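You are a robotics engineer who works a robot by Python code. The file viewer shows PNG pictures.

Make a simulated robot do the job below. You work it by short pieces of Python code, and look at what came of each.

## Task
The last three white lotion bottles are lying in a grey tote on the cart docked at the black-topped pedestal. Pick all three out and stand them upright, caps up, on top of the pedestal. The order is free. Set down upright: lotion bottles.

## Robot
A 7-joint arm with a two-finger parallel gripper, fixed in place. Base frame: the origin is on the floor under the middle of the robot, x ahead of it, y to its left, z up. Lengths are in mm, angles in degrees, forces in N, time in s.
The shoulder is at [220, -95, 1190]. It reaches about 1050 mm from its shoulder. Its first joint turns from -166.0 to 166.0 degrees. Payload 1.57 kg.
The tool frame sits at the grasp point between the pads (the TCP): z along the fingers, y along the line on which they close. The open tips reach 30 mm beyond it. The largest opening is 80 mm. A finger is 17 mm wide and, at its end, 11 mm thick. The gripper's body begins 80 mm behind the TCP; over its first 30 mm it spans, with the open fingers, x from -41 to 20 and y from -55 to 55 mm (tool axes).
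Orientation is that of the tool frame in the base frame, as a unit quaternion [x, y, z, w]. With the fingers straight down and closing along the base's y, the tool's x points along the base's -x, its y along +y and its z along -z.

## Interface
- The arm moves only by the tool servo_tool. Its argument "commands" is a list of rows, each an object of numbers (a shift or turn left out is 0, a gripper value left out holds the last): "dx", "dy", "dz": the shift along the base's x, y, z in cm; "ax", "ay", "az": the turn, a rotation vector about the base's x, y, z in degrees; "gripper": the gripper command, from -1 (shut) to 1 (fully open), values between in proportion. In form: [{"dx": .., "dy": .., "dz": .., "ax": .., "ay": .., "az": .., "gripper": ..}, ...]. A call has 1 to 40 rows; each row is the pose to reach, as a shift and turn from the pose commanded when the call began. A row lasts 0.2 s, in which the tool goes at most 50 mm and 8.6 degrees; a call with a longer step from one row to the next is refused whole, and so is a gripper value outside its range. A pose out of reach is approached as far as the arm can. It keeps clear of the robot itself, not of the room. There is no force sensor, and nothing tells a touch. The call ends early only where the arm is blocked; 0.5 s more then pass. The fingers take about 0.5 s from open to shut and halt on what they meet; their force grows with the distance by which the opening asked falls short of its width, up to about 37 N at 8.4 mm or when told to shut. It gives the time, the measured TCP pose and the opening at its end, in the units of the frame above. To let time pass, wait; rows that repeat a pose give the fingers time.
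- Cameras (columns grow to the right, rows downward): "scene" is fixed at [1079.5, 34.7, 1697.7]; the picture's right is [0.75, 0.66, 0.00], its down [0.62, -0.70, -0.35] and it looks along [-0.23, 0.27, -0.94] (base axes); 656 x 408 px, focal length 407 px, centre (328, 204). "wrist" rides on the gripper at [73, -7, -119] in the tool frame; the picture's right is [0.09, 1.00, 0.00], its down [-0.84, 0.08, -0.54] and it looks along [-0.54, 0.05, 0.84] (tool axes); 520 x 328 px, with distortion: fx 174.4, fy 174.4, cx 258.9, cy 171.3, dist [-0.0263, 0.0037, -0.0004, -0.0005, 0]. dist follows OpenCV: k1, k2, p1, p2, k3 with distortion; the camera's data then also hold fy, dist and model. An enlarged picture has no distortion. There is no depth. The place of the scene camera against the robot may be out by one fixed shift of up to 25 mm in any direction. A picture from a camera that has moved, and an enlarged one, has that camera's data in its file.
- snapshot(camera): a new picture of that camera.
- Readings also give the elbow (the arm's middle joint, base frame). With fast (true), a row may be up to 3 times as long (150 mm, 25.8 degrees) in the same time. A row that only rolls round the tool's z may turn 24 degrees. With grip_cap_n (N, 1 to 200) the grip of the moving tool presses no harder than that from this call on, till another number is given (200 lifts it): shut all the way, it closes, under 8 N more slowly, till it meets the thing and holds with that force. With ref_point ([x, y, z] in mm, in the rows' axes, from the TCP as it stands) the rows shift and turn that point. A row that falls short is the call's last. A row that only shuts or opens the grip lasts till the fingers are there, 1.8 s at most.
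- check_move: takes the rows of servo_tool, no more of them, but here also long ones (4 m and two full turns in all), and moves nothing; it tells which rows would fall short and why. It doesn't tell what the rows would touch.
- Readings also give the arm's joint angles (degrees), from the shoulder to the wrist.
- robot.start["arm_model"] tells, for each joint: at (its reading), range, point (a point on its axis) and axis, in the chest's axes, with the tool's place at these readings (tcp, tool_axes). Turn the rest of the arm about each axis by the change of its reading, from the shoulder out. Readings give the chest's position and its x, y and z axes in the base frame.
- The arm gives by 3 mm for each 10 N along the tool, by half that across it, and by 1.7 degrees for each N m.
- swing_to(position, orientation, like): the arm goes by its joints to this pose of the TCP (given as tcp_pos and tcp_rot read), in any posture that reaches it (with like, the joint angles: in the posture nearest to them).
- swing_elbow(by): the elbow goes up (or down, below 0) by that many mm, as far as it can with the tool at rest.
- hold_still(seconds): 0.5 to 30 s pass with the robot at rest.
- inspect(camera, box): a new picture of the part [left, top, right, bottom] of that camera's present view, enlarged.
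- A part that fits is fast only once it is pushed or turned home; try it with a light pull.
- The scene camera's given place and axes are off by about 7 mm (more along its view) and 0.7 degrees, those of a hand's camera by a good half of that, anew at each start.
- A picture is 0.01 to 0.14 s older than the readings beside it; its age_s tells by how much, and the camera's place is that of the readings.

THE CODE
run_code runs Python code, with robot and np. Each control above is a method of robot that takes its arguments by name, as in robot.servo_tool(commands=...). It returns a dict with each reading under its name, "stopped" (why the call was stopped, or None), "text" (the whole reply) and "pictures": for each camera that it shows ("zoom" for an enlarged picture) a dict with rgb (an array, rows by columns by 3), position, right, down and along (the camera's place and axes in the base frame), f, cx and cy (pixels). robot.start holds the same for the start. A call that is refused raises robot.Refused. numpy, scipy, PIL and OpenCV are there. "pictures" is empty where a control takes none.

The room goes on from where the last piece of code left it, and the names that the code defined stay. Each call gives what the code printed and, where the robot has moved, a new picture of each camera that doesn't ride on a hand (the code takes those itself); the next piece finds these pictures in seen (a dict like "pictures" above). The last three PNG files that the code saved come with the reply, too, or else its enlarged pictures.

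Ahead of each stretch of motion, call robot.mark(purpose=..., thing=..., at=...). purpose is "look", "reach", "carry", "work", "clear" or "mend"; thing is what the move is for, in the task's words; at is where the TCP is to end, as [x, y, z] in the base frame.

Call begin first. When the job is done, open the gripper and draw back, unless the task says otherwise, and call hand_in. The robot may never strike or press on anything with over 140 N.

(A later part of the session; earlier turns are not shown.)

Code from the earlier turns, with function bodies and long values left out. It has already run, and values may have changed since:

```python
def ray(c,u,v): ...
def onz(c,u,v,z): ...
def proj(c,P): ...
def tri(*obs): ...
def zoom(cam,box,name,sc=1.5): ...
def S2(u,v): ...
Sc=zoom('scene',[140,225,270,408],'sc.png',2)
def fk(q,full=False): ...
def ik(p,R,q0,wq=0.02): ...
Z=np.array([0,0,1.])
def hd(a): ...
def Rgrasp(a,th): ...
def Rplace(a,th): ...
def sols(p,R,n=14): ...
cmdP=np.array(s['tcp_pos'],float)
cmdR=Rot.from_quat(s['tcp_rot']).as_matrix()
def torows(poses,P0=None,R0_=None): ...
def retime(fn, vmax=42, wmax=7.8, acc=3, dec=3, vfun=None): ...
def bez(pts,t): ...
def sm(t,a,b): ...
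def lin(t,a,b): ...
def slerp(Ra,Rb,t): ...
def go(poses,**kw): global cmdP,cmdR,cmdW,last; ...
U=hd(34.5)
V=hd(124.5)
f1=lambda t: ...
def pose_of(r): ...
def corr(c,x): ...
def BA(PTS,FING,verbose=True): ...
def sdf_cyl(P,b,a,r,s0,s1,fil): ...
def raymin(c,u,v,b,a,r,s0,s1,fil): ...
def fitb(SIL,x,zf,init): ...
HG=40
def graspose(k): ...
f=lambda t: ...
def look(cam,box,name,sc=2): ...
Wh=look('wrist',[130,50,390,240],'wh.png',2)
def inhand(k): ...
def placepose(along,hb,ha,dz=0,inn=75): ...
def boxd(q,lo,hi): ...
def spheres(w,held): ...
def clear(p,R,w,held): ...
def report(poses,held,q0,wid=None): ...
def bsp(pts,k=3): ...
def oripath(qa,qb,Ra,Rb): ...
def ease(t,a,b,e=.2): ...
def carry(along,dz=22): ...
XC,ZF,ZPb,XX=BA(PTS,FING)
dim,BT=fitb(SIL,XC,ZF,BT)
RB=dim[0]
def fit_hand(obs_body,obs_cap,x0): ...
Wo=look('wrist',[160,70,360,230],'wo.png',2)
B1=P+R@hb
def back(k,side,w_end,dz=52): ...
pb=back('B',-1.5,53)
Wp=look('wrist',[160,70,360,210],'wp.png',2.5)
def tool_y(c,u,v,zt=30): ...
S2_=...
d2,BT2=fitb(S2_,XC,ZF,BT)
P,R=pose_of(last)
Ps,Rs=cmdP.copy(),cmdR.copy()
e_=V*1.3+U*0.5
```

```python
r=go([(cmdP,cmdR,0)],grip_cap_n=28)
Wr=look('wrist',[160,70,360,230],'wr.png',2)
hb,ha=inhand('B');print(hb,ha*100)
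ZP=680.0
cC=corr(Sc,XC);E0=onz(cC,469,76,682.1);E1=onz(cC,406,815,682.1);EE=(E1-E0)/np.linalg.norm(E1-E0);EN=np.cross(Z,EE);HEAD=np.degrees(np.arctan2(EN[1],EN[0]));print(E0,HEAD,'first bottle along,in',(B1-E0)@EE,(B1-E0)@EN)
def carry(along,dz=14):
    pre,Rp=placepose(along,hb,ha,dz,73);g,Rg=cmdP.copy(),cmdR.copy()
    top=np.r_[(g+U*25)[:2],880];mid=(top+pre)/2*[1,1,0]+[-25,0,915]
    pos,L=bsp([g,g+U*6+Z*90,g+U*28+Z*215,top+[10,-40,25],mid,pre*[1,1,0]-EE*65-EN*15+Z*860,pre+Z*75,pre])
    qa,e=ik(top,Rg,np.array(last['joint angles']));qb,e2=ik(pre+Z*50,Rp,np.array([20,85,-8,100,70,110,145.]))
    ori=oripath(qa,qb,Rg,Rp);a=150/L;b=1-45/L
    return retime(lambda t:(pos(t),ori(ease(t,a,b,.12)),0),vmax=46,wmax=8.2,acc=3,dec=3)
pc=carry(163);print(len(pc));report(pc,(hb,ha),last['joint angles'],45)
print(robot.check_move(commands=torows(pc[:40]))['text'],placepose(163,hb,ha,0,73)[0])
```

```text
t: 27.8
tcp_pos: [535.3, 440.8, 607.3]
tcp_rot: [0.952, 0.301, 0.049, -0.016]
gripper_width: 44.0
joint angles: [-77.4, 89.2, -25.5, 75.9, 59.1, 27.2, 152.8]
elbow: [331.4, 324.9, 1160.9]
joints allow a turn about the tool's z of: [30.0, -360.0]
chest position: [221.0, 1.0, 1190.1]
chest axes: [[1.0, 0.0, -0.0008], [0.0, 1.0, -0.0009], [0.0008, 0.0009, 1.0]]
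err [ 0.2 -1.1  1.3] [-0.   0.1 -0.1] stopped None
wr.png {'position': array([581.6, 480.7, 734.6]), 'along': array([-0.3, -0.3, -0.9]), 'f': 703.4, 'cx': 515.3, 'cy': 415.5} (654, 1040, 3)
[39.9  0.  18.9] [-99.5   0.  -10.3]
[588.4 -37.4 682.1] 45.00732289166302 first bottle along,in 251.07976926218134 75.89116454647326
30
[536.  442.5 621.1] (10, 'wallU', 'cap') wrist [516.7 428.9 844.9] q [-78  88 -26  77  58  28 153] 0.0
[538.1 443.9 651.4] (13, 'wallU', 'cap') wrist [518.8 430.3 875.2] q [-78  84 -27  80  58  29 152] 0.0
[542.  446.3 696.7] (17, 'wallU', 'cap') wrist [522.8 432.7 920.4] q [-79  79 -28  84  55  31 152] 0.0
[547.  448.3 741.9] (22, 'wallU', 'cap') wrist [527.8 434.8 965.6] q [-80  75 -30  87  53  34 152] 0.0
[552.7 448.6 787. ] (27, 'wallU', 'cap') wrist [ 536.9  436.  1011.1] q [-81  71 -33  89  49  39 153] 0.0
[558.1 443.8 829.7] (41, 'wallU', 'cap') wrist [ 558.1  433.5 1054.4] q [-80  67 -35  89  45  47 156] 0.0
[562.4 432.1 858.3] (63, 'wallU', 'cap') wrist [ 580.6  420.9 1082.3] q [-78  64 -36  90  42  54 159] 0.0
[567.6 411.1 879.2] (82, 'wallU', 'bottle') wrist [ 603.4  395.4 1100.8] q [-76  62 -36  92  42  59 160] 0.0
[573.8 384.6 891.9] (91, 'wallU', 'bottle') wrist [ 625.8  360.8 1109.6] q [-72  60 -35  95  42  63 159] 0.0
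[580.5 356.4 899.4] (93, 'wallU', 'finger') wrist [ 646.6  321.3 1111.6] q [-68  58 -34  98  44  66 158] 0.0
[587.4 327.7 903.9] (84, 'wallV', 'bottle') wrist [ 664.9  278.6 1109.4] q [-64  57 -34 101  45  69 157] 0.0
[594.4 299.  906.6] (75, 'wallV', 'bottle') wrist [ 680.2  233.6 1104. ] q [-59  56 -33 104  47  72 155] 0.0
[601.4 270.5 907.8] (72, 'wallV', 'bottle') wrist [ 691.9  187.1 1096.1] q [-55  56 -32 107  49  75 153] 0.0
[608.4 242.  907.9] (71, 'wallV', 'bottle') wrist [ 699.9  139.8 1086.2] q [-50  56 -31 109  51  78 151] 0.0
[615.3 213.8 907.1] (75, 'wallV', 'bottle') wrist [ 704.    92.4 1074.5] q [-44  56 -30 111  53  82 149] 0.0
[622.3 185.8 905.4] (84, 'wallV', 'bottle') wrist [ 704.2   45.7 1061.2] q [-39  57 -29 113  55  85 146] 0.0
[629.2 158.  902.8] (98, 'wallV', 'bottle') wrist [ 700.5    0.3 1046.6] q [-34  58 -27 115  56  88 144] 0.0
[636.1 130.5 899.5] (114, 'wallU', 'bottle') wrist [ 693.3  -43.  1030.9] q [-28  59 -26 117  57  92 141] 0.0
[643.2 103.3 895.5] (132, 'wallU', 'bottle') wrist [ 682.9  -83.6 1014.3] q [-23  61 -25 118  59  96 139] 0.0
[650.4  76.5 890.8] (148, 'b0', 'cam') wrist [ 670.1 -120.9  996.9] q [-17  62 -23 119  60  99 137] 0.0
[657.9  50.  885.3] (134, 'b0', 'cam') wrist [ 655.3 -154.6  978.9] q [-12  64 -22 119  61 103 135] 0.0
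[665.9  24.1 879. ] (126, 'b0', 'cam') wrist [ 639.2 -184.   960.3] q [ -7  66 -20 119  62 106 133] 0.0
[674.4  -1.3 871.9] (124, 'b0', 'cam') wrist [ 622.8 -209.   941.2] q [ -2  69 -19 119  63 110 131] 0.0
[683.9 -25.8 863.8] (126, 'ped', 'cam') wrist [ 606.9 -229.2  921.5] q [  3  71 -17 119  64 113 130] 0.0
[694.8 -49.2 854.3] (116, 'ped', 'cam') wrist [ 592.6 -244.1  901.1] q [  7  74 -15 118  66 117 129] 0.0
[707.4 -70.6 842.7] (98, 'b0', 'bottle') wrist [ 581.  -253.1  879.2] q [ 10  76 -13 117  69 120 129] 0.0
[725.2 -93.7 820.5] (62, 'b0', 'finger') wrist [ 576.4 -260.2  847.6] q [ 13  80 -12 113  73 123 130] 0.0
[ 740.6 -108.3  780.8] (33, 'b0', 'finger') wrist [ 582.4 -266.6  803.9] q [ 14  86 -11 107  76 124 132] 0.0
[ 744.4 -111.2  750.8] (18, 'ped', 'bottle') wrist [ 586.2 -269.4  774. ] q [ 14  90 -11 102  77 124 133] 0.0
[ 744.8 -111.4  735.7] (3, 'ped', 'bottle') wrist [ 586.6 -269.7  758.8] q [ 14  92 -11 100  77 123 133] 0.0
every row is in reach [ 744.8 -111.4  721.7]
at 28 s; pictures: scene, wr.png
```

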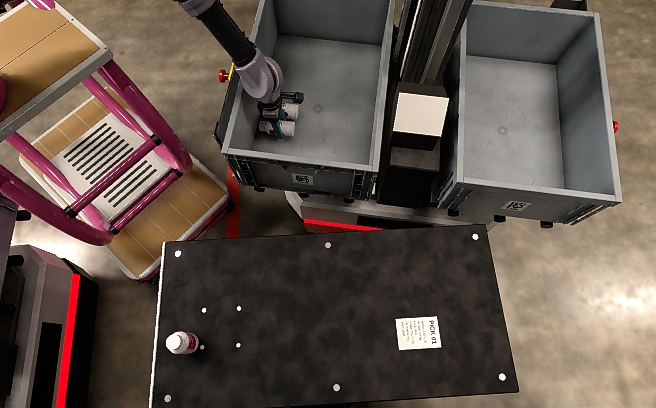

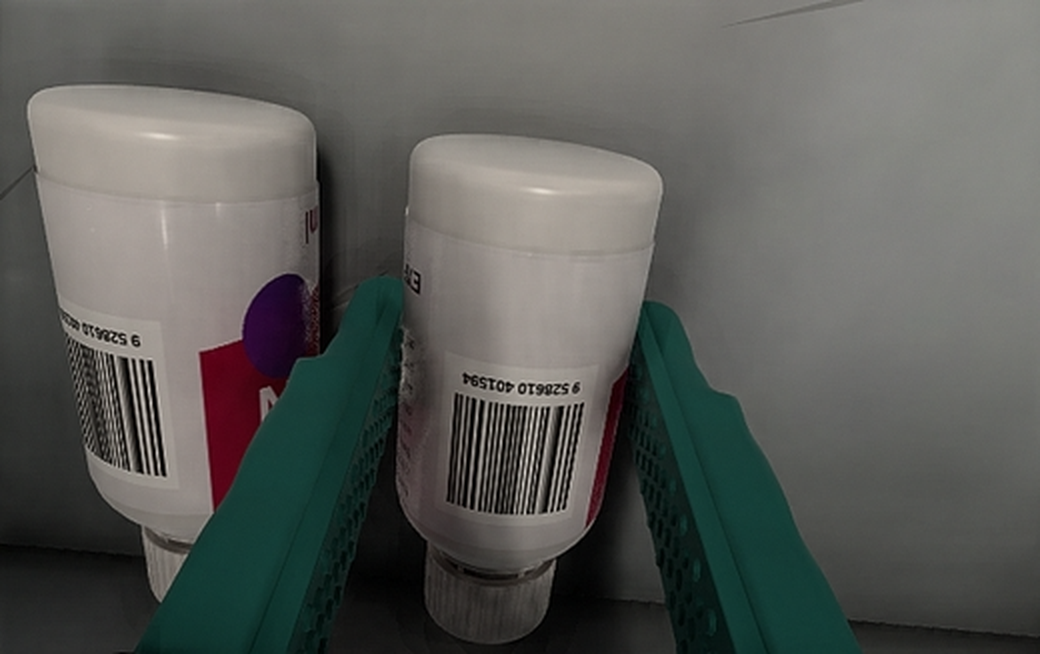

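```python
def carry_down(along,zc):
    pc=carry(along,dz=20)
    pc=pc[:-1] if False else pc
    p,R,_=pc[-1];d=p[2]-zc
    return pc+[(p-Z*d*f_,R,0) for f_ in (.45,.75,.92,1.)]
pc=carry_down(163,719.9);print([round(x[0][2],1) for x in pc[-8:]],len(pc))
robot.mark(purpose='carry',thing='lotion bottle',at=pc[-1][0].tolist())
r=go(pc)
Ws=look('wrist',[160,70,360,230],'ws.png',2)
Ss=look('scene',[120,270,250,385],'ss.png',2)
```

```text
[np.float64(825.7), np.float64(786.7), np.float64(756.8), np.float64(741.7), np.float64(731.9), np.float64(725.3), np.float64(721.6), np.float64(719.9)] 34
t: 34.9
tcp_pos: [745.1, -114.6, 720.1]
tcp_rot: [-0.282, 0.685, 0.256, 0.621]
gripper_width: 44.1
joint angles: [14.3, 93.5, -10.8, 97.5, 77.7, 123.2, 133.3]
elbow: [635.3, -208.0, 1122.8]
joints allow a turn about the tool's z of: [40.0, -310.0]
chest position: [222.0, -0.9, 1188.3]
chest axes: [[1.0, 0.0, -0.001], [0.0, 1.0, 0.0009], [0.001, -0.0009, 1.0]]
err [ 0.3 -3.2  0.2] [ 0.2 -0.2 -0.2] stopped None
ws.png {'position': array([ 661.4, -207.4,  659.9]), 'along': array([0.6, 0.7, 0.5]), 'f': 703.4, 'cx': 515.3, 'cy': 415.5} (654, 1040, 3)
ss.png {'position': array([1079.5,   34.7, 1697.7]), 'along': array([-0.2,  0.3, -0.9]), 'f': 2888.0, 'cx': 1671.1, 'cy': -467.9} (816, 1312, 3)
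at 35 s; pictures: scene, ws.png, ss.png
```

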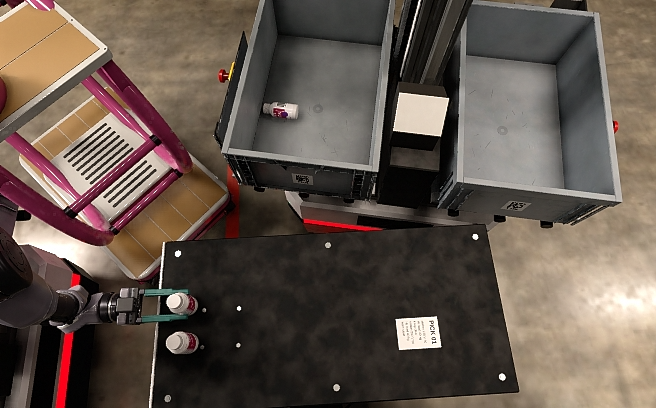

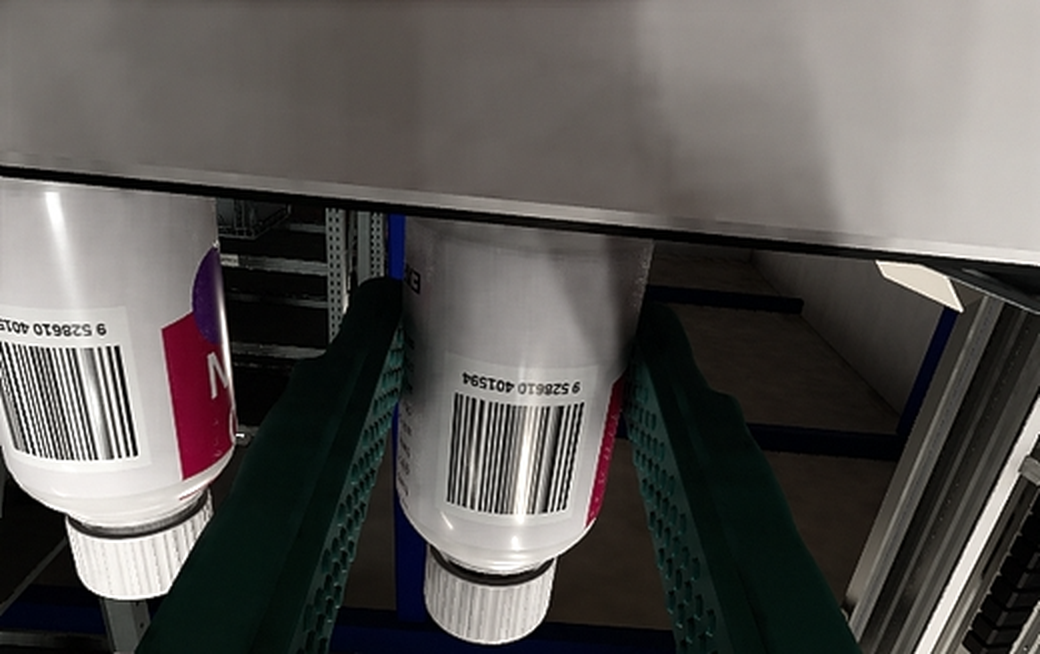

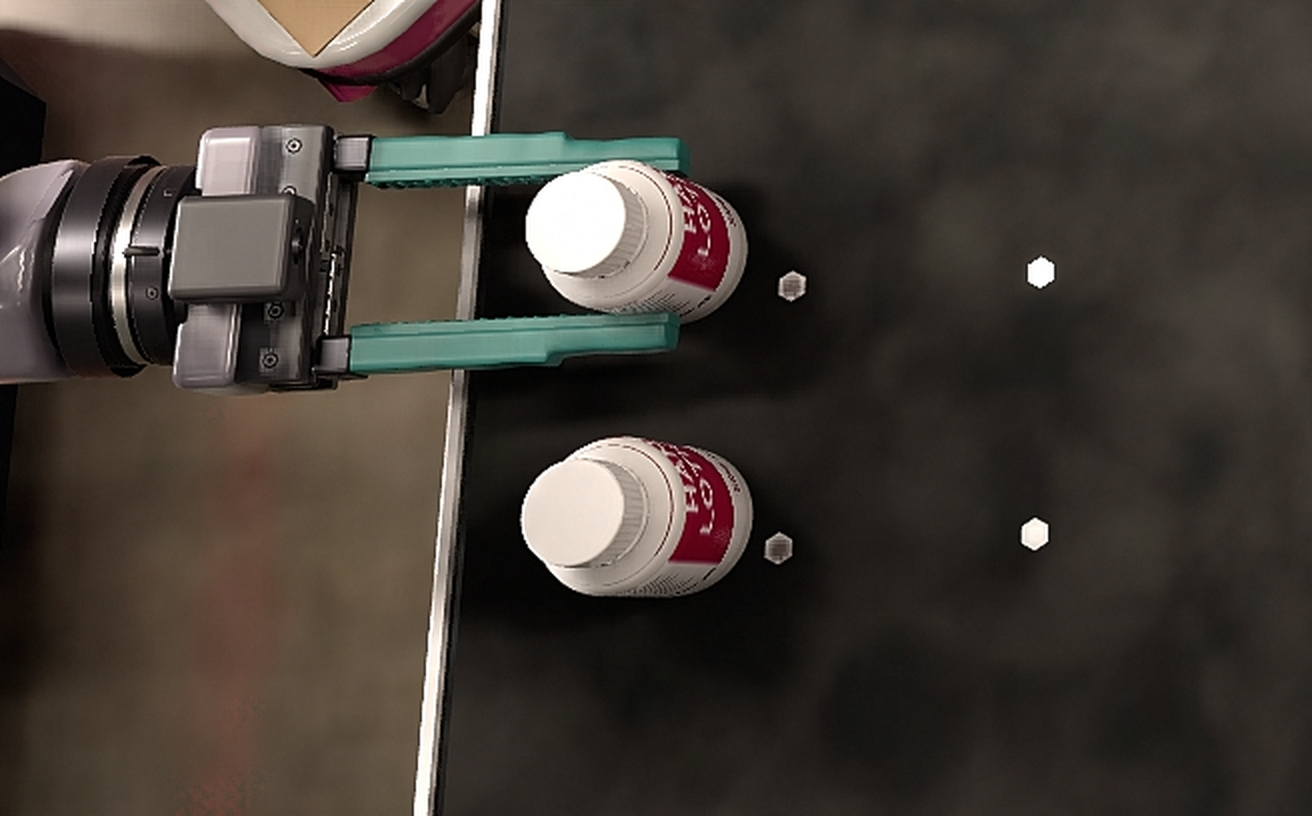

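```python
robot.mark(purpose='clear',thing='lotion bottle',at=list(last['tcp_pos']))
r=go([(cmdP,cmdR,66)])
Wt=look('wrist',[160,70,360,230],'wt.png',2)
P,R=pose_of(last);B2=P+R@hb;B2[2]=ZP;standing=[B1,B2]
St=look('scene',[240,90,345,160],'st.png',2.2)
S3=dict(A=dict(body=[(Wr,36,172),(Wr,86,470),(Wr,319,182),(Wr,321,330),(Wr,80,85),(Wr,170,87),(Wr,260,98)],cap=[(Wr,146,565)]))
print(fitb(S3,XC,ZF,BT),BT['A'])
pb=back('A',0,64,dz=0);print(len(pb));report(pb,None,last['joint angles'])
print(robot.check_move(commands=torows(pb[:40]))['text'])
```

```text
t: 36.3
tcp_pos: [744.6, -114.2, 720.0]
tcp_rot: [-0.281, 0.689, 0.255, 0.618]
gripper_width: 66.1
joint angles: [14.0, 93.4, -11.0, 97.8, 78.2, 122.9, 133.6]
elbow: [639.0, -208.6, 1123.7]
joints allow a turn about the tool's z of: [40.0, -310.0]
chest position: [222.1, -0.9, 1188.3]
chest axes: [[1.0, 0.0, -0.0011], [0.0, 1.0, 0.0009], [0.0011, -0.0009, 1.0]]
err [-0.2 -2.8  0.1] [ 0.   0.3 -0.4] stopped None
wt.png {'position': array([ 661.3, -206.1,  660.6]), 'along': array([0.6, 0.7, 0.4]), 'f': 703.4, 'cx': 515.3, 'cy': 415.5} (654, 1040, 3)
st.png {'position': array([1079.5,   34.7, 1697.7]), 'along': array([-0.2,  0.3, -0.9]), 'f': 5219.280000000001, 'cx': 1177.38, 'cy': 1462.5000000000002} (897, 1443, 3)
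r,L,rc [ 23.  102.   15.2] rms 0.21012168496988706 [-0.2  0.2 -0.2  0.2 -0.3  0.1  0.2 -0. ]
(array([ 23. , 102. ,  15.2]), {'A': array([733.3, 121.4,  33.6])}) [733.5 121.6  33.6]
30
[ 734.6 -121.7  724.3] (5, 'b1', 'finger') wrist [ 576.3 -280.   747.5] q [ 16  93 -11  99  76 124 132] 0.0
[ 715.8 -139.   740.5] (14, 'b1', 'finger') wrist [ 557.6 -297.3  763.6] q [ 19  91 -11 102  71 124 129] 0.0
[ 695.1 -147.4  779.4] (23, 'b1', 'finger') wrist [ 540.3 -308.8  803.8] q [ 21  86 -12 109  67 124 127] 0.0
[ 681.3 -131.6  818.8] (27, 'b1', 'finger') wrist [ 544.  -307.2  849.2] q [ 19  80 -13 114  62 122 126] 0.0
[ 674.9 -106.4  840.7] (44, 'b1', 'finger') wrist [ 562.2 -297.1  879.8] q [ 15  76 -15 116  60 119 127] 0.0
[671.4 -78.8 854.3] (62, 'b1', 'finger') wrist [ 584.6 -280.5  903. ] q [ 11  74 -17 117  58 116 129] 0.0
[669.1 -49.1 863.7] (83, 'b1', 'finger') wrist [ 609.  -257.7  922.8] q [  5  71 -18 117  57 113 131] 0.0
[667.1 -18.4 870.7] (76, 'b1', 'cam') wrist [ 633.7 -229.6  940.7] q [  0  69 -20 117  56 110 133] 0.0
[664.8  12.7 876. ] (63, 'b1', 'cam') wrist [ 657.4 -196.8  957.6] q [ -6  67 -21 116  55 107 135] 0.0
[661.9  44.3 880. ] (63, 'b1', 'cam') wrist [ 679.1 -159.5  973.8] q [-11  66 -22 115  55 104 138] 0.0
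[658.1  76.2 883.2] (76, 'b1', 'cam') wrist [ 697.9 -118.2  989.3] q [-17  64 -24 114  54 100 140] 0.0
[653.2 108.2 885.6] (100, 'b1', 'cam') wrist [ 713.   -73.3 1004.4] q [-23  63 -25 112  53  97 143] 0.0
[647.  140.4 887.4] (109, 'wallU', 'finger') wrist [ 723.6  -25.4 1018.8] q [-29  62 -26 111  52  94 146] 0.0
[639.3 172.5 888.6] (93, 'wallU', 'finger') wrist [ 729.    24.6 1032.5] q [-35  61 -27 109  51  90 148] 0.0
[630.  204.6 889.3] (80, 'wallU', 'finger') wrist [ 728.8   76.2 1045.5] q [-40  60 -28 107  50  87 151] 0.0
[619.5 236.6 889.5] (72, 'wallU', 'finger') wrist [ 723.1  128.4 1057.4] q [-46  60 -29 105  49  84 153] 0.0
[607.8 268.4 889. ] (70, 'wallV', 'finger') wrist [ 712.   180.6 1068. ] q [-52  60 -30 103  48  81 156] 0.0
[595.2 300.3 887.7] (70, 'wallU', 'finger') wrist [ 695.8  232.  1077. ] q [-57  60 -31 101  46  77 158] 0.0
[581.8 332.  885.5] (70, 'wallU', 'finger') wrist [ 674.7  281.7 1084.1] q [-63  60 -33  98  45  74 160] 0.0
[567.8 363.6 882. ] (70, 'wallU', 'finger') wrist [ 649.5  329.1 1088.8] q [-68  61 -34  96  43  71 162] 0.0
[553.4 395.1 876.6] (70, 'wallU', 'finger') wrist [ 620.7  373.3 1090.2] q [-73  62 -35  93  42  68 164] 0.0
[539.1 426.2 867.9] (71, 'wallU', 'finger') wrist [ 589.7  413.7 1086.8] q [-77  64 -36  90  41  64 165] 0.0
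[526.  455.3 852.5] (70, 'wallU', 'finger') wrist [ 558.2  448.3 1075.1] q [-81  66 -36  88  41  60 166] 0.0
[516.4 477.2 826.4] (70, 'wallU', 'finger') wrist [ 529.2  471.5 1050.9] q [-84  69 -36  85  43  54 166] 0.0
[510.8 488.3 788.5] (75, 'wallU', 'finger') wrist [ 504.5  479.8 1013.2] q [-86  73 -35  84  46  46 164] 0.0
[507.  492.4 743.2] (54, 'wallU', 'box') wrist [489.2 480.2 967.2] q [-86  77 -33  82  49  39 162] 0.0
[504.1 493.4 697.7] (29, 'wallU', 'box') wrist [484.5 480.4 921.5] q [-85  82 -32  79  52  36 163] 0.0
[502.  493.1 652.1] (26, 'wallU', 'box') wrist [482.4 480.1 875.9] q [-84  87 -31  74  53  35 164] 0.0
[501.2 492.8 621.7] (20, 'wallU', 'link') wrist [481.7 479.8 845.5] q [-84  91 -30  70  53  34 165] 0.0
[501.1 492.7 606.5] (14, 'wallU', 'link') wrist [481.5 479.7 830.3] q [-83  93 -30  68  54  34 166] 0.0
every row is in reach
at 36 s; pictures: scene, wt.png, st.png
```

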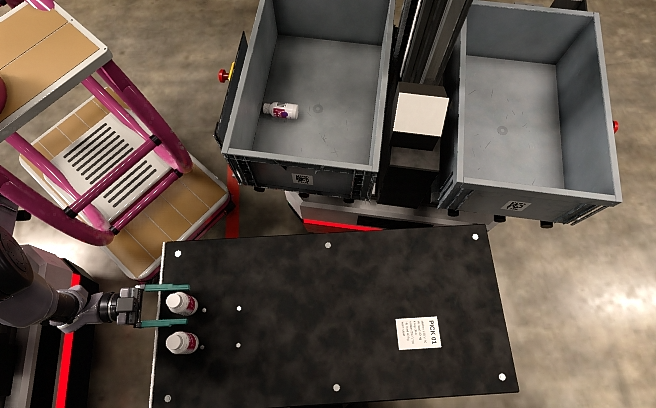

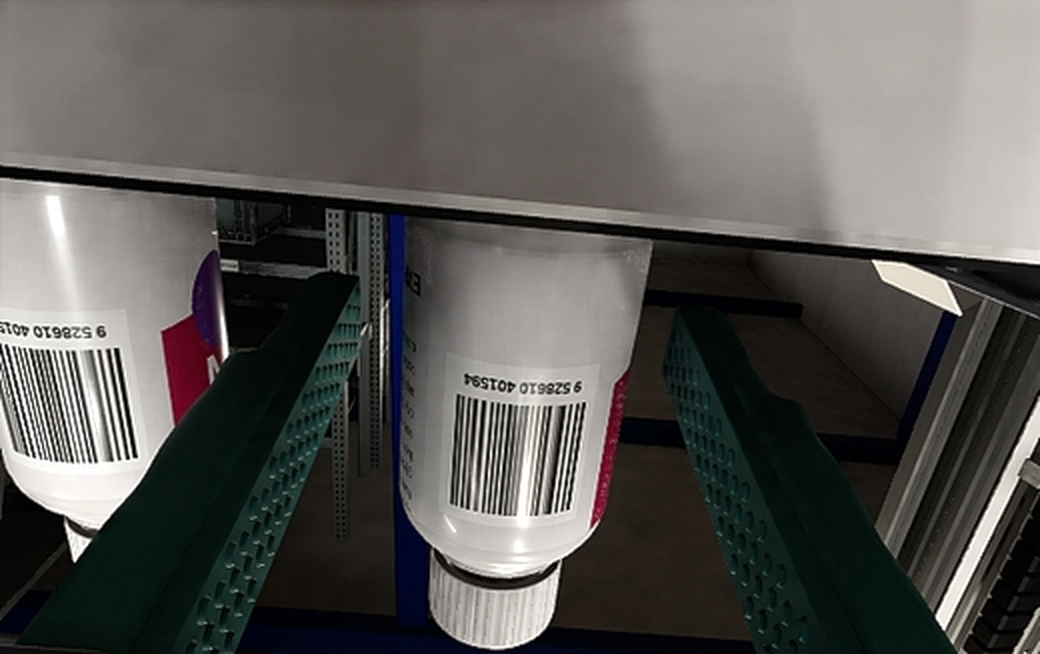

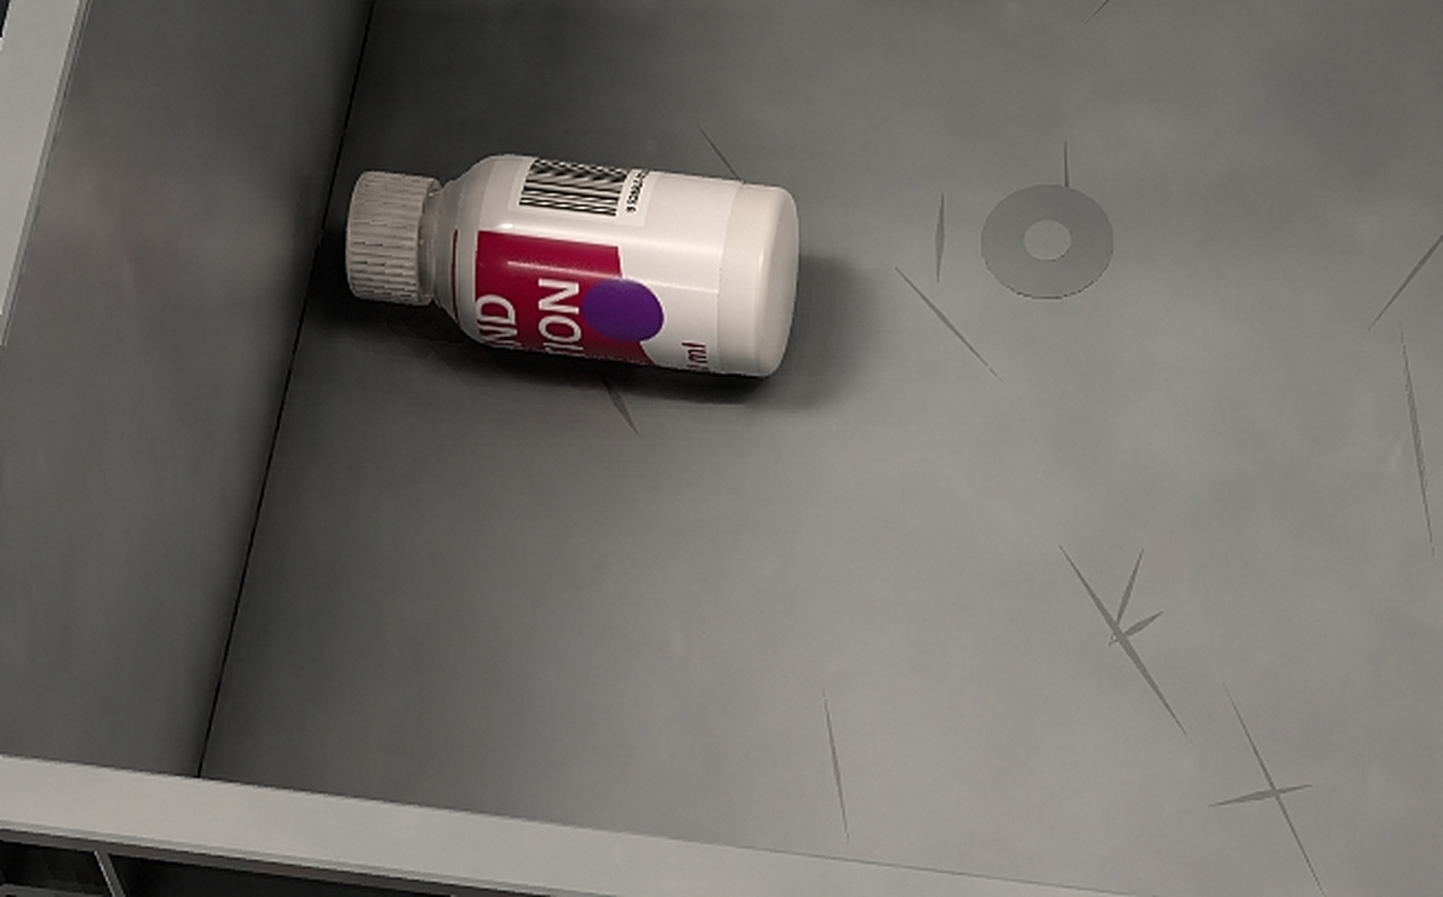

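```python
pb=back('A',1.0,66,dz=0)
gA,RA,_=pb[-1]
pb=pb[:-3]+[(gA+Z*d+U*d*0.03,RA,66) for d in (56,30,14,4,0)]
print([round(x[0][2]) for x in pb[-9:]])
print(robot.check_move(commands=torows(pb))['text'])
robot.mark(purpose='reach',thing='lotion bottle',at=gA.tolist())
r=go(pb)
Wu=look('wrist',[160,70,360,230],'wu.png',2)
Su=look('scene',[200,30,340,170],'su.png',1.5)
```

```text
[826, 789, 743, 698, 663, 637, 621, 611, 607]
every row is in reach
t: 43.8
tcp_pos: [501.2, 491.7, 605.4]
tcp_rot: [0.956, 0.289, 0.048, -0.015]
gripper_width: 66.1
joint angles: [-85.7, 94.0, -34.6, 68.2, 58.7, 37.2, 162.5]
elbow: [274.5, 335.3, 1126.4]
joints allow a turn about the tool's z of: [20.0, -360.0]
chest position: [221.8, 1.8, 1189.7]
chest axes: [[1.0, 0.0, -0.0008], [0.0, 1.0, -0.001], [0.0008, 0.001, 1.0]]
err [ 0.6 -1.9 -1.1] [-0.1  0.2  0. ] stopped None
wu.png {'position': array([548.9, 531.6, 733.8]), 'along': array([-0.3, -0.3, -0.9]), 'f': 703.4, 'cx': 515.3, 'cy': 415.5} (654, 1040, 3)
su.png {'position': array([1079.5,   34.7, 1697.7]), 'along': array([-0.2,  0.3, -0.9]), 'f': 1779.3000000000002, 'cx': 745.75, 'cy': 760.9000000000001} (612, 984, 3)
at 44 s; pictures: scene, wu.png, su.png
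```

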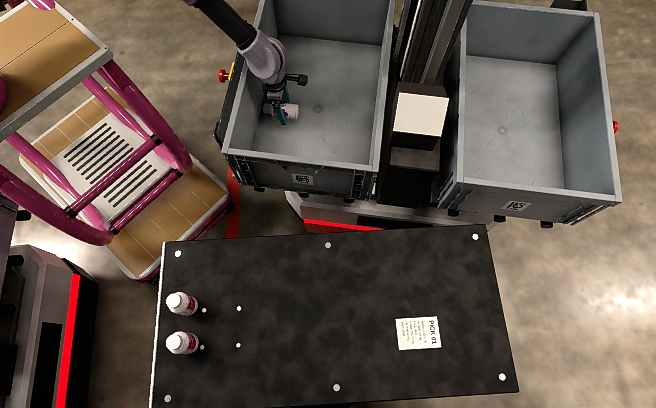

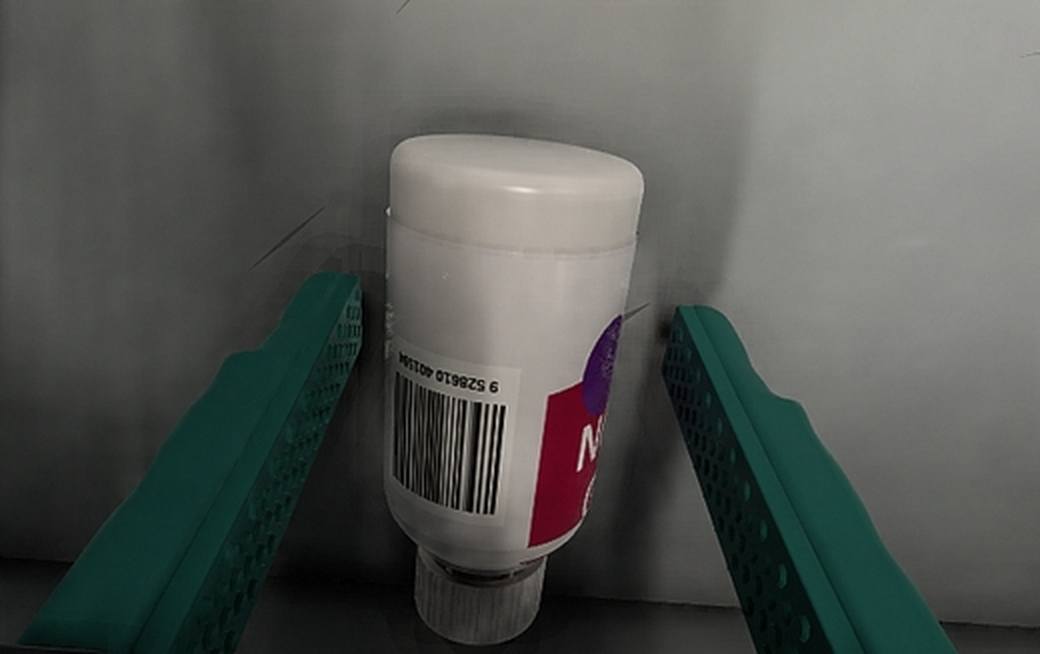

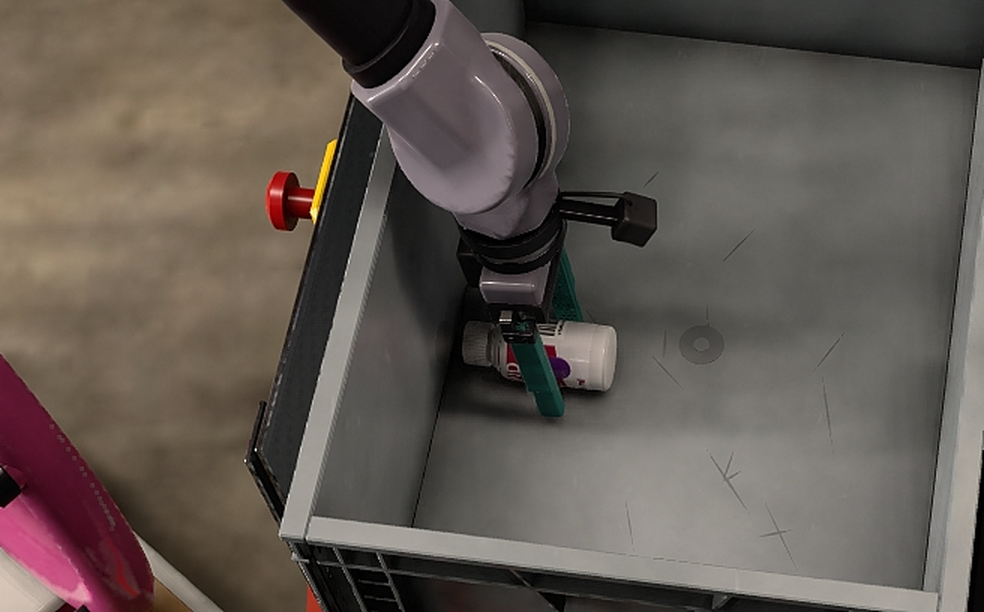

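```python
r=go([(cmdP,cmdR,0)],grip_cap_n=28)
Wv=look('wrist',[160,70,360,230],'wv.png',2)
hb,ha=inhand('A');print(hb,ha*100)
pc=carry_down(80,719.8);print(len(pc));report(pc,(hb,ha),last['joint angles'],45)
print(robot.check_move(commands=torows(pc[:40]))['text'])
```

```text
t: 44.9
tcp_pos: [500.8, 491.8, 607.5]
tcp_rot: [0.956, 0.29, 0.048, -0.014]
gripper_width: 44.4
joint angles: [-85.8, 93.9, -34.6, 68.3, 58.7, 37.1, 162.6]
elbow: [275.8, 336.1, 1128.8]
joints allow a turn about the tool's z of: [20.0, -360.0]
chest position: [221.8, 1.7, 1189.7]
chest axes: [[1.0, 0.0, -0.0008], [0.0, 1.0, -0.001], [0.0008, 0.001, 1.0]]
err [ 0.2 -1.8  1. ] [-0.2  0.2  0.1] stopped None
wv.png {'position': array([548.1, 531.4, 735.1]), 'along': array([-0.3, -0.3, -0.9]), 'f': 703.4, 'cx': 515.3, 'cy': 415.5} (654, 1040, 3)
[40.6  0.  19.1] [-99.5   0.  -10. ]
34
[501.4 494.2 621.7] (11, 'wallU', 'cap') wrist [481.9 481.1 845.4] q [-86  92 -35  70  58  37 162] 0.0
[503.5 495.6 652. ] (14, 'wallU', 'cap') wrist [484.  482.5 875.8] q [-87  89 -35  73  58  38 161] 0.0
[507.5 497.9 697.4] (19, 'wallU', 'cap') wrist [488.  484.9 921.2] q [-87  84 -36  77  56  40 160] 0.0
[512.5 500.  742.7] (24, 'wallU', 'cap') wrist [492.9 487.  966.5] q [-88  79 -38  80  53  43 159] 0.0
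[518.3 500.3 788. ] (29, 'wallU', 'cap') wrist [ 502.6  488.8 1012.1] q [-89  75 -40  82  50  47 160] 0.0
[523.6 495.5 829.8] (42, 'wallU', 'cap') wrist [ 525.6  488.4 1054.6] q [-87  72 -41  82  45  56 162] 0.0
[527.5 484.5 857.6] (64, 'wallU', 'cap') wrist [ 549.7  478.2 1081.4] q [-85  69 -42  83  42  63 164] 0.0
[532.  464.4 878.4] (83, 'wallU', 'bottle') wrist [ 573.8  454.7 1099.3] q [-82  66 -41  85  42  68 165] 0.0
[537.  438.7 891.4] (91, 'wallU', 'bottle') wrist [ 597.2  421.3 1107.5] q [-79  64 -40  89  42  72 164] 0.0
[542.4 411.  899. ] (92, 'wallU', 'finger') wrist [ 618.6  382.3 1108.7] q [-76  62 -39  93  44  75 163] 0.0
[547.9 382.9 903.7] (91, 'wallU', 'finger') wrist [ 637.3  339.6 1105.6] q [-72  61 -38  97  46  77 161] 0.0
[553.5 354.8 906.4] (87, 'wallU', 'bottle') wrist [ 652.5  294.1 1099.2] q [-68  59 -36 101  49  80 159] 0.0
[559.1 326.7 907.8] (81, 'wallU', 'bottle') wrist [ 663.8  246.9 1090.2] q [-63  59 -35 104  51  82 156] 0.0
[564.7 298.7 908. ] (76, 'wallU', 'bottle') wrist [ 670.8  198.7 1079.2] q [-59  58 -34 108  54  85 153] 0.0
[570.2 271.  907.2] (71, 'wallV', 'bottle') wrist [ 673.5  150.4 1066.6] q [-54  58 -33 112  56  88 150] 0.0
[575.8 243.5 905.6] (66, 'wallV', 'bottle') wrist [ 671.8  102.8 1052.6] q [-49  59 -31 115  58  91 146] 0.0
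[581.3 216.2 903.1] (64, 'wallU', 'bottle') wrist [ 665.9   56.7 1037.4] q [-43  59 -29 118  60  94 143] 0.0
[586.8 189.2 899.9] (66, 'wallU', 'bottle') wrist [ 656.2   13.  1021.4] q [-38  60 -28 121  62  97 139] 0.0
[592.5 162.5 896.1] (74, 'wallU', 'bottle') wrist [ 643.2  -27.9 1004.7] q [-32  62 -26 123  63 101 135] 0.0
[598.3 136.1 891.5] (86, 'wallU', 'bottle') wrist [627.5 -65.3 987.5] q [-26  64 -24 125  64 105 131] 0.0
[604.5 110.1 886.2] (101, 'wallU', 'bottle') wrist [609.8 -98.7 970. ] q [-20  66 -22 126  64 108 128] 0.0
[611.1  84.4 880.3] (115, 'b1', 'cam') wrist [ 591.  -127.7  952.4] q [-14  68 -20 127  65 112 124] 0.0
[618.5  59.3 873.6] (114, 'b1', 'cam') wrist [ 571.8 -152.2  934.6] q [ -9  70 -17 127  65 116 122] 0.0
[626.8  34.8 865.9] (117, 'b1', 'cam') wrist [ 553.4 -171.7  916.7] q [ -3  73 -15 128  66 119 119] 0.0
[636.5  11.4 857.2] (114, 'ped', 'cam') wrist [ 536.9 -186.   898.6] q [  2  75 -13 127  67 123 117] 0.0
[648.3 -10.3 846.7] (98, 'b1', 'bottle') wrist [ 523.5 -194.6  879.6] q [  6  78 -11 126  69 126 115] 0.0
[665.6 -34.  826.6] (64, 'b1', 'finger') wrist [ 517.5 -201.4  852.1] q [  9  81  -9 123  71 130 115] 0.0
[681.7 -49.7 787.4] (30, 'b1', 'finger') wrist [ 523.4 -208.   809.9] q [ 10  87  -8 117  74 131 117] 0.0
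[685.6 -52.6 757.5] (24, 'ped', 'bottle') wrist [ 527.3 -210.9  779.9] q [ 10  90  -9 113  75 131 118] 0.0
[686.  -52.9 742.3] (9, 'ped', 'bottle') wrist [ 527.7 -211.2  764.7] q [ 10  92  -9 110  75 131 119] 0.0
[686.  -52.9 732.1] (-1, 'ped', 'bottle') wrist [ 527.7 -211.2  754.6] q [ 10  94  -9 109  75 131 119] 0.0
[686.  -52.9 725.4] (-8, 'ped', 'bottle') wrist [ 527.7 -211.2  747.9] q [ 10  94  -9 108  76 131 119] 0.0
[686.  -52.9 721.6] (-12, 'ped', 'bottle') wrist [ 527.7 -211.2  744.1] q [ 10  95  -9 107  76 131 119] 0.0
[686.  -52.9 719.8] (-13, 'ped', 'bottle') wrist [ 527.7 -211.2  742.3] q [ 10  95  -9 107  76 131 119] 0.0
every row is in reach
at 45 s; pictures: scene, wv.png
```

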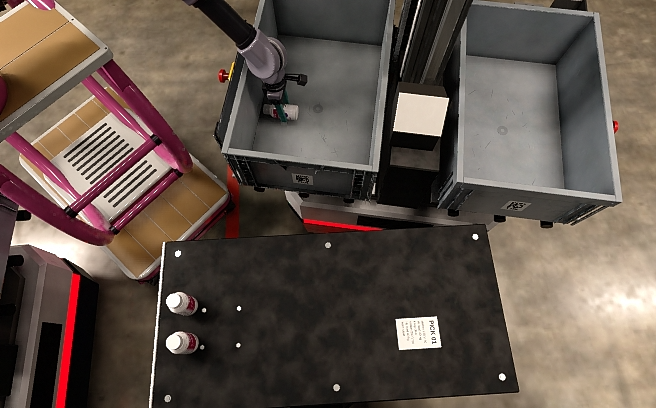

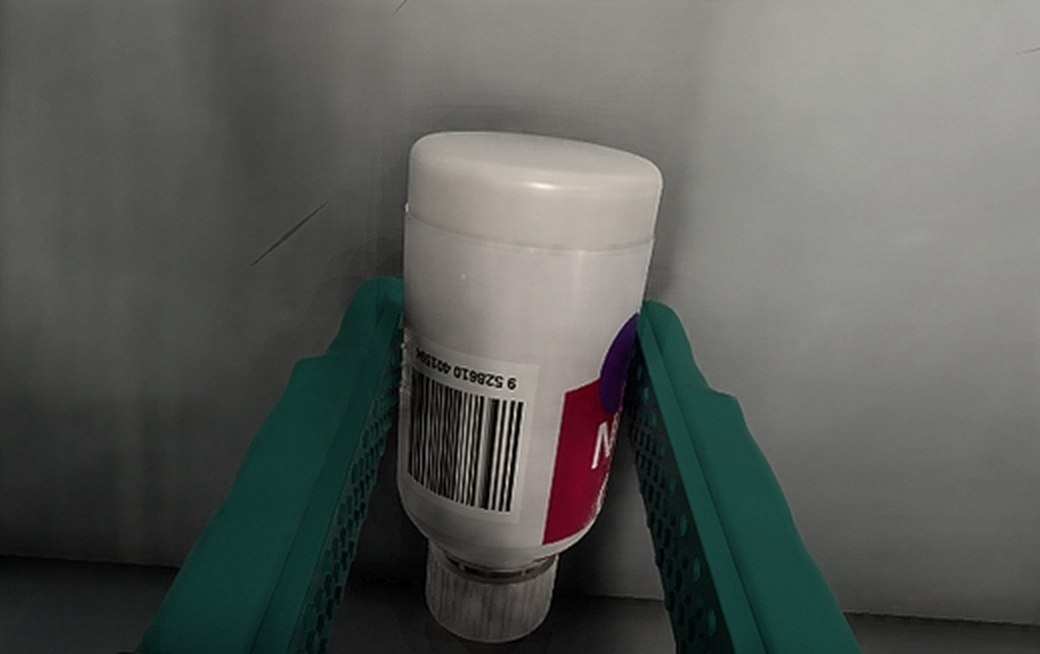

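```python
pc=carry_down(80,720.6)
robot.mark(purpose='carry',thing='lotion bottle',at=pc[-1][0].tolist())
r=go(pc)
Ww=look('wrist',[160,70,360,230],'ww.png',2)
Sw=look('scene',[110,235,260,385],'sw.png',2)
```

```text
t: 52.8
tcp_pos: [685.4, -56.9, 720.6]
tcp_rot: [-0.282, 0.685, 0.256, 0.621]
gripper_width: 44.1
joint angles: [10.1, 94.9, -8.5, 107.4, 75.6, 130.9, 118.8]
elbow: [642.1, -175.8, 1115.9]
joints allow a turn about the tool's z of: [60.0, -300.0]
chest position: [220.9, -0.9, 1189.4]
chest axes: [[1.0, 0.0, -0.0011], [0.0, 1.0, 0.0008], [0.0011, -0.0008, 1.0]]
err [-0.6 -4.   0. ] [ 0.1 -0.1 -0.2] stopped None
ww.png {'position': array([ 601.5, -148.9,  660.8]), 'along': array([0.6, 0.7, 0.5]), 'f': 703.4, 'cx': 515.3, 'cy': 415.5} (654, 1040, 3)
sw.png {'position': array([1079.5,   34.7, 1697.7]), 'along': array([-0.2,  0.3, -0.9]), 'f': 2214.2, 'cx': 1434.5, 'cy': -168.1} (816, 1312, 3)
at 53 s; pictures: scene, ww.png, sw.png
```

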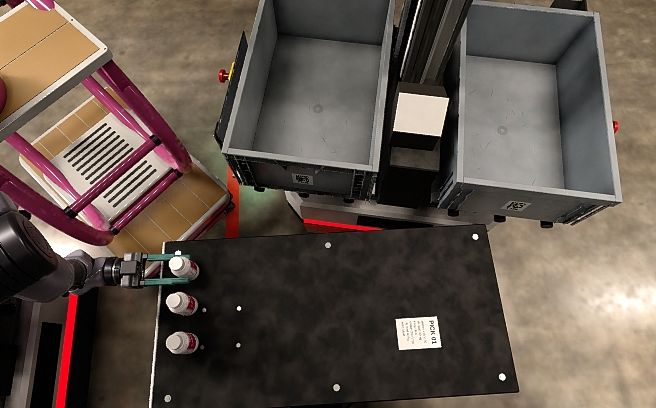

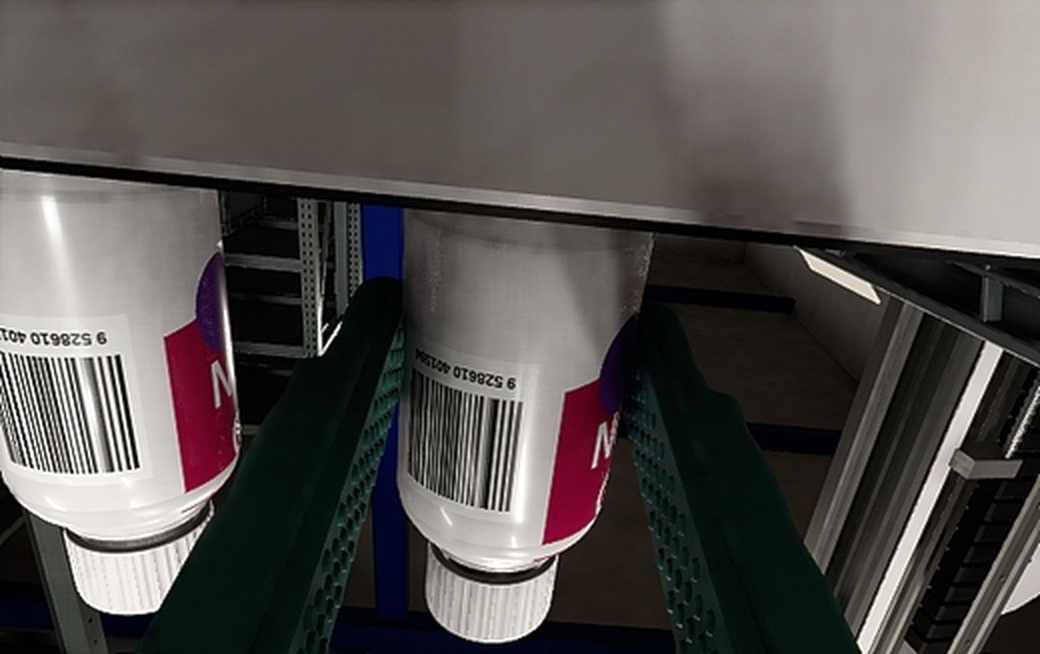

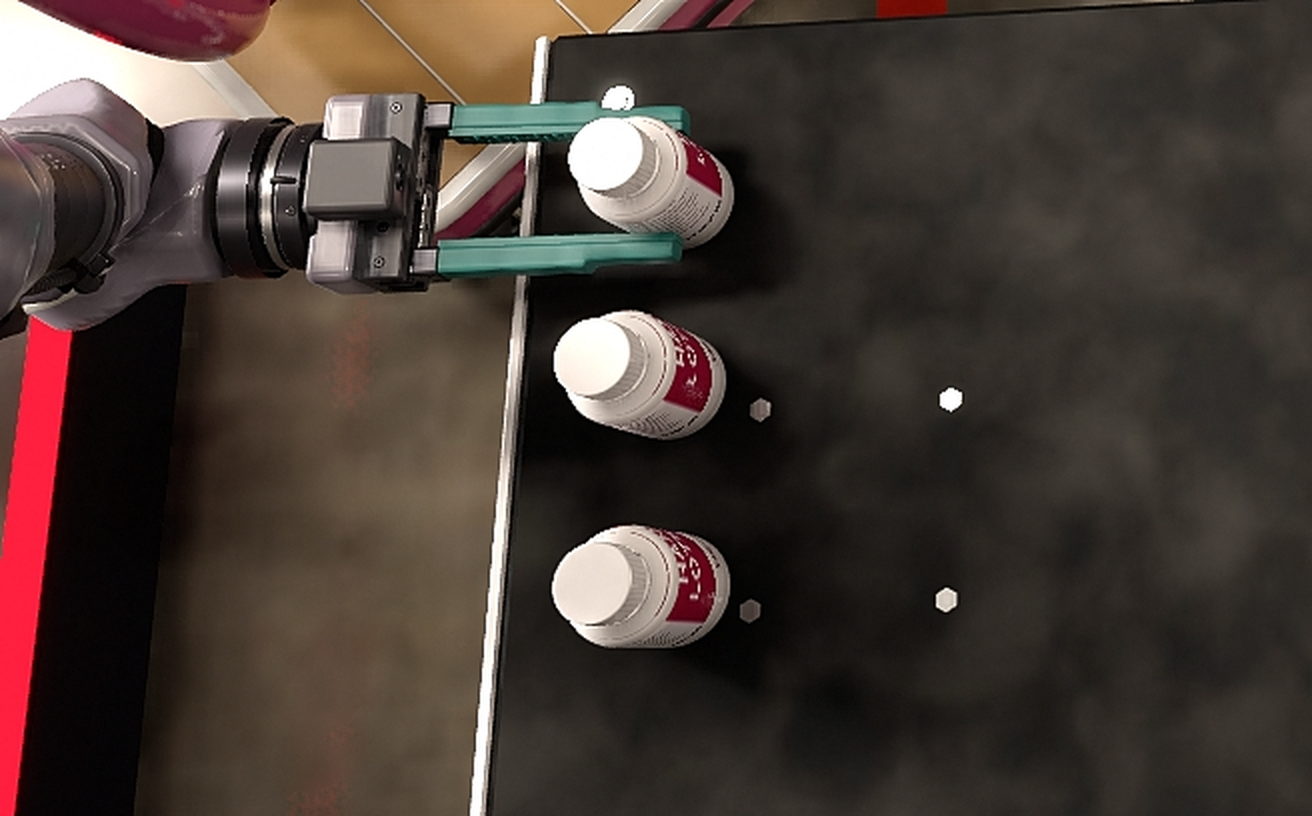

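```python
P,R=pose_of(last);B3=P+R@hb;B3[2]=ZP;standing=[B1,B2,B3]
p0,Rp=cmdP.copy(),cmdR.copy();out=-hd(HEAD)
pos,L=bsp([p0,p0+out*45+Z*8,p0+out*85+Z*45,p0+out*95+Z*130])
pe=retime(lambda t:(pos(t),Rp,68+12*sm(t,.35,.8)),vmax=42,acc=3,dec=2)
report(pe,None,last['joint angles'])
t_=robot.check_move(commands=torows(pe))['text'];print(t_);assert 'every row' in t_
robot.mark(purpose='clear',thing='lotion bottle',at=pe[-1][0].tolist())
r=go([(p0,Rp,68)])
r=go(pe)
Wx=look('wrist',[100,0,420,220],'wx.png',2)
Sx=look('scene',[110,235,260,385],'sx.png',2)
Sy=look('scene',[200,0,640,240],'sy.png',2)
```

```text
[677.2 -61.7 723.6] (6, 'b2', 'finger') wrist [ 518.9 -220.   746.1] q [ 12  95  -9 108  74 131 118] 0.0
[660.7 -78.2 734.3] (12, 'b2', 'finger') wrist [ 502.5 -236.5  756.8] q [ 15  94  -9 111  70 131 115] 0.0
[641.  -97.9 760.6] (31, 'b2', 'finger') wrist [ 482.7 -256.2  783.1] q [ 19  91 -10 115  65 131 113] 0.0
[ 628.1 -110.8  794.5] (49, 'b1', 'finger') wrist [ 469.9 -269.1  816.9] q [ 21  87 -11 120  61 131 111] 0.0
[ 620.9 -118.   831.5] (69, 'b1', 'finger') wrist [ 462.6 -276.4  854. ] q [ 23  82 -11 125  59 131 111] 0.0
[ 618.8 -120.1  850.6] (83, 'b1', 'finger') wrist [ 460.6 -278.4  873.1] q [ 23  80 -12 128  58 130 111] 0.0
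every row is in reach
t: 53.5
tcp_pos: [685.6, -56.6, 720.9]
tcp_rot: [-0.282, 0.686, 0.257, 0.62]
gripper_width: 68.0
joint angles: [10.1, 94.8, -8.5, 107.4, 75.6, 130.9, 118.9]
elbow: [642.1, -175.8, 1115.9]
joints allow a turn about the tool's z of: [60.0, -300.0]
chest position: [220.8, -0.9, 1189.4]
chest axes: [[1.0, 0.0, -0.001], [0.0, 1.0, 0.0008], [0.001, -0.0008, 1.0]]
err [-0.4 -3.7  0.3] [ 0.1  0.1 -0.2] stopped None
t: 55.3
tcp_pos: [618.5, -122.1, 849.6]
tcp_rot: [-0.281, 0.685, 0.257, 0.62]
gripper_width: 80.0
joint angles: [23.0, 79.8, -12.0, 127.5, 58.0, 130.8, 110.4]
elbow: [618.6, -271.4, 1227.1]
joints allow a turn about the tool's z of: [80.0, -360.0]
chest position: [220.8, -1.2, 1189.4]
chest axes: [[1.0, -0.0001, -0.001], [0.0001, 1.0, 0.0011], [0.001, -0.0011, 1.0]]
err [-0.3 -2.  -1. ] [ 0.2  0.1 -0.2] stopped None
wx.png {'position': array([ 535.5, -215.9,  789.5]), 'along': array([0.6, 0.7, 0.5]), 'f': 501.4, 'cx': 515.9, 'cy': 511.70000000000005} (654, 1040, 3)
sx.png {'position': array([1079.5,   34.7, 1697.7]), 'along': array([-0.2,  0.3, -0.9]), 'f': 2214.2, 'cx': 1434.5, 'cy': -168.1} (816, 1312, 3)
sy.png {'position': array([1079.5,   34.7, 1697.7]), 'along': array([-0.2,  0.3, -0.9]), 'f': 1213.6, 'cx': 382.1, 'cy': 608.7} (816, 1312, 3)
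at 55 s; pictures: scene, wx.png, sx.png, sy.png
```

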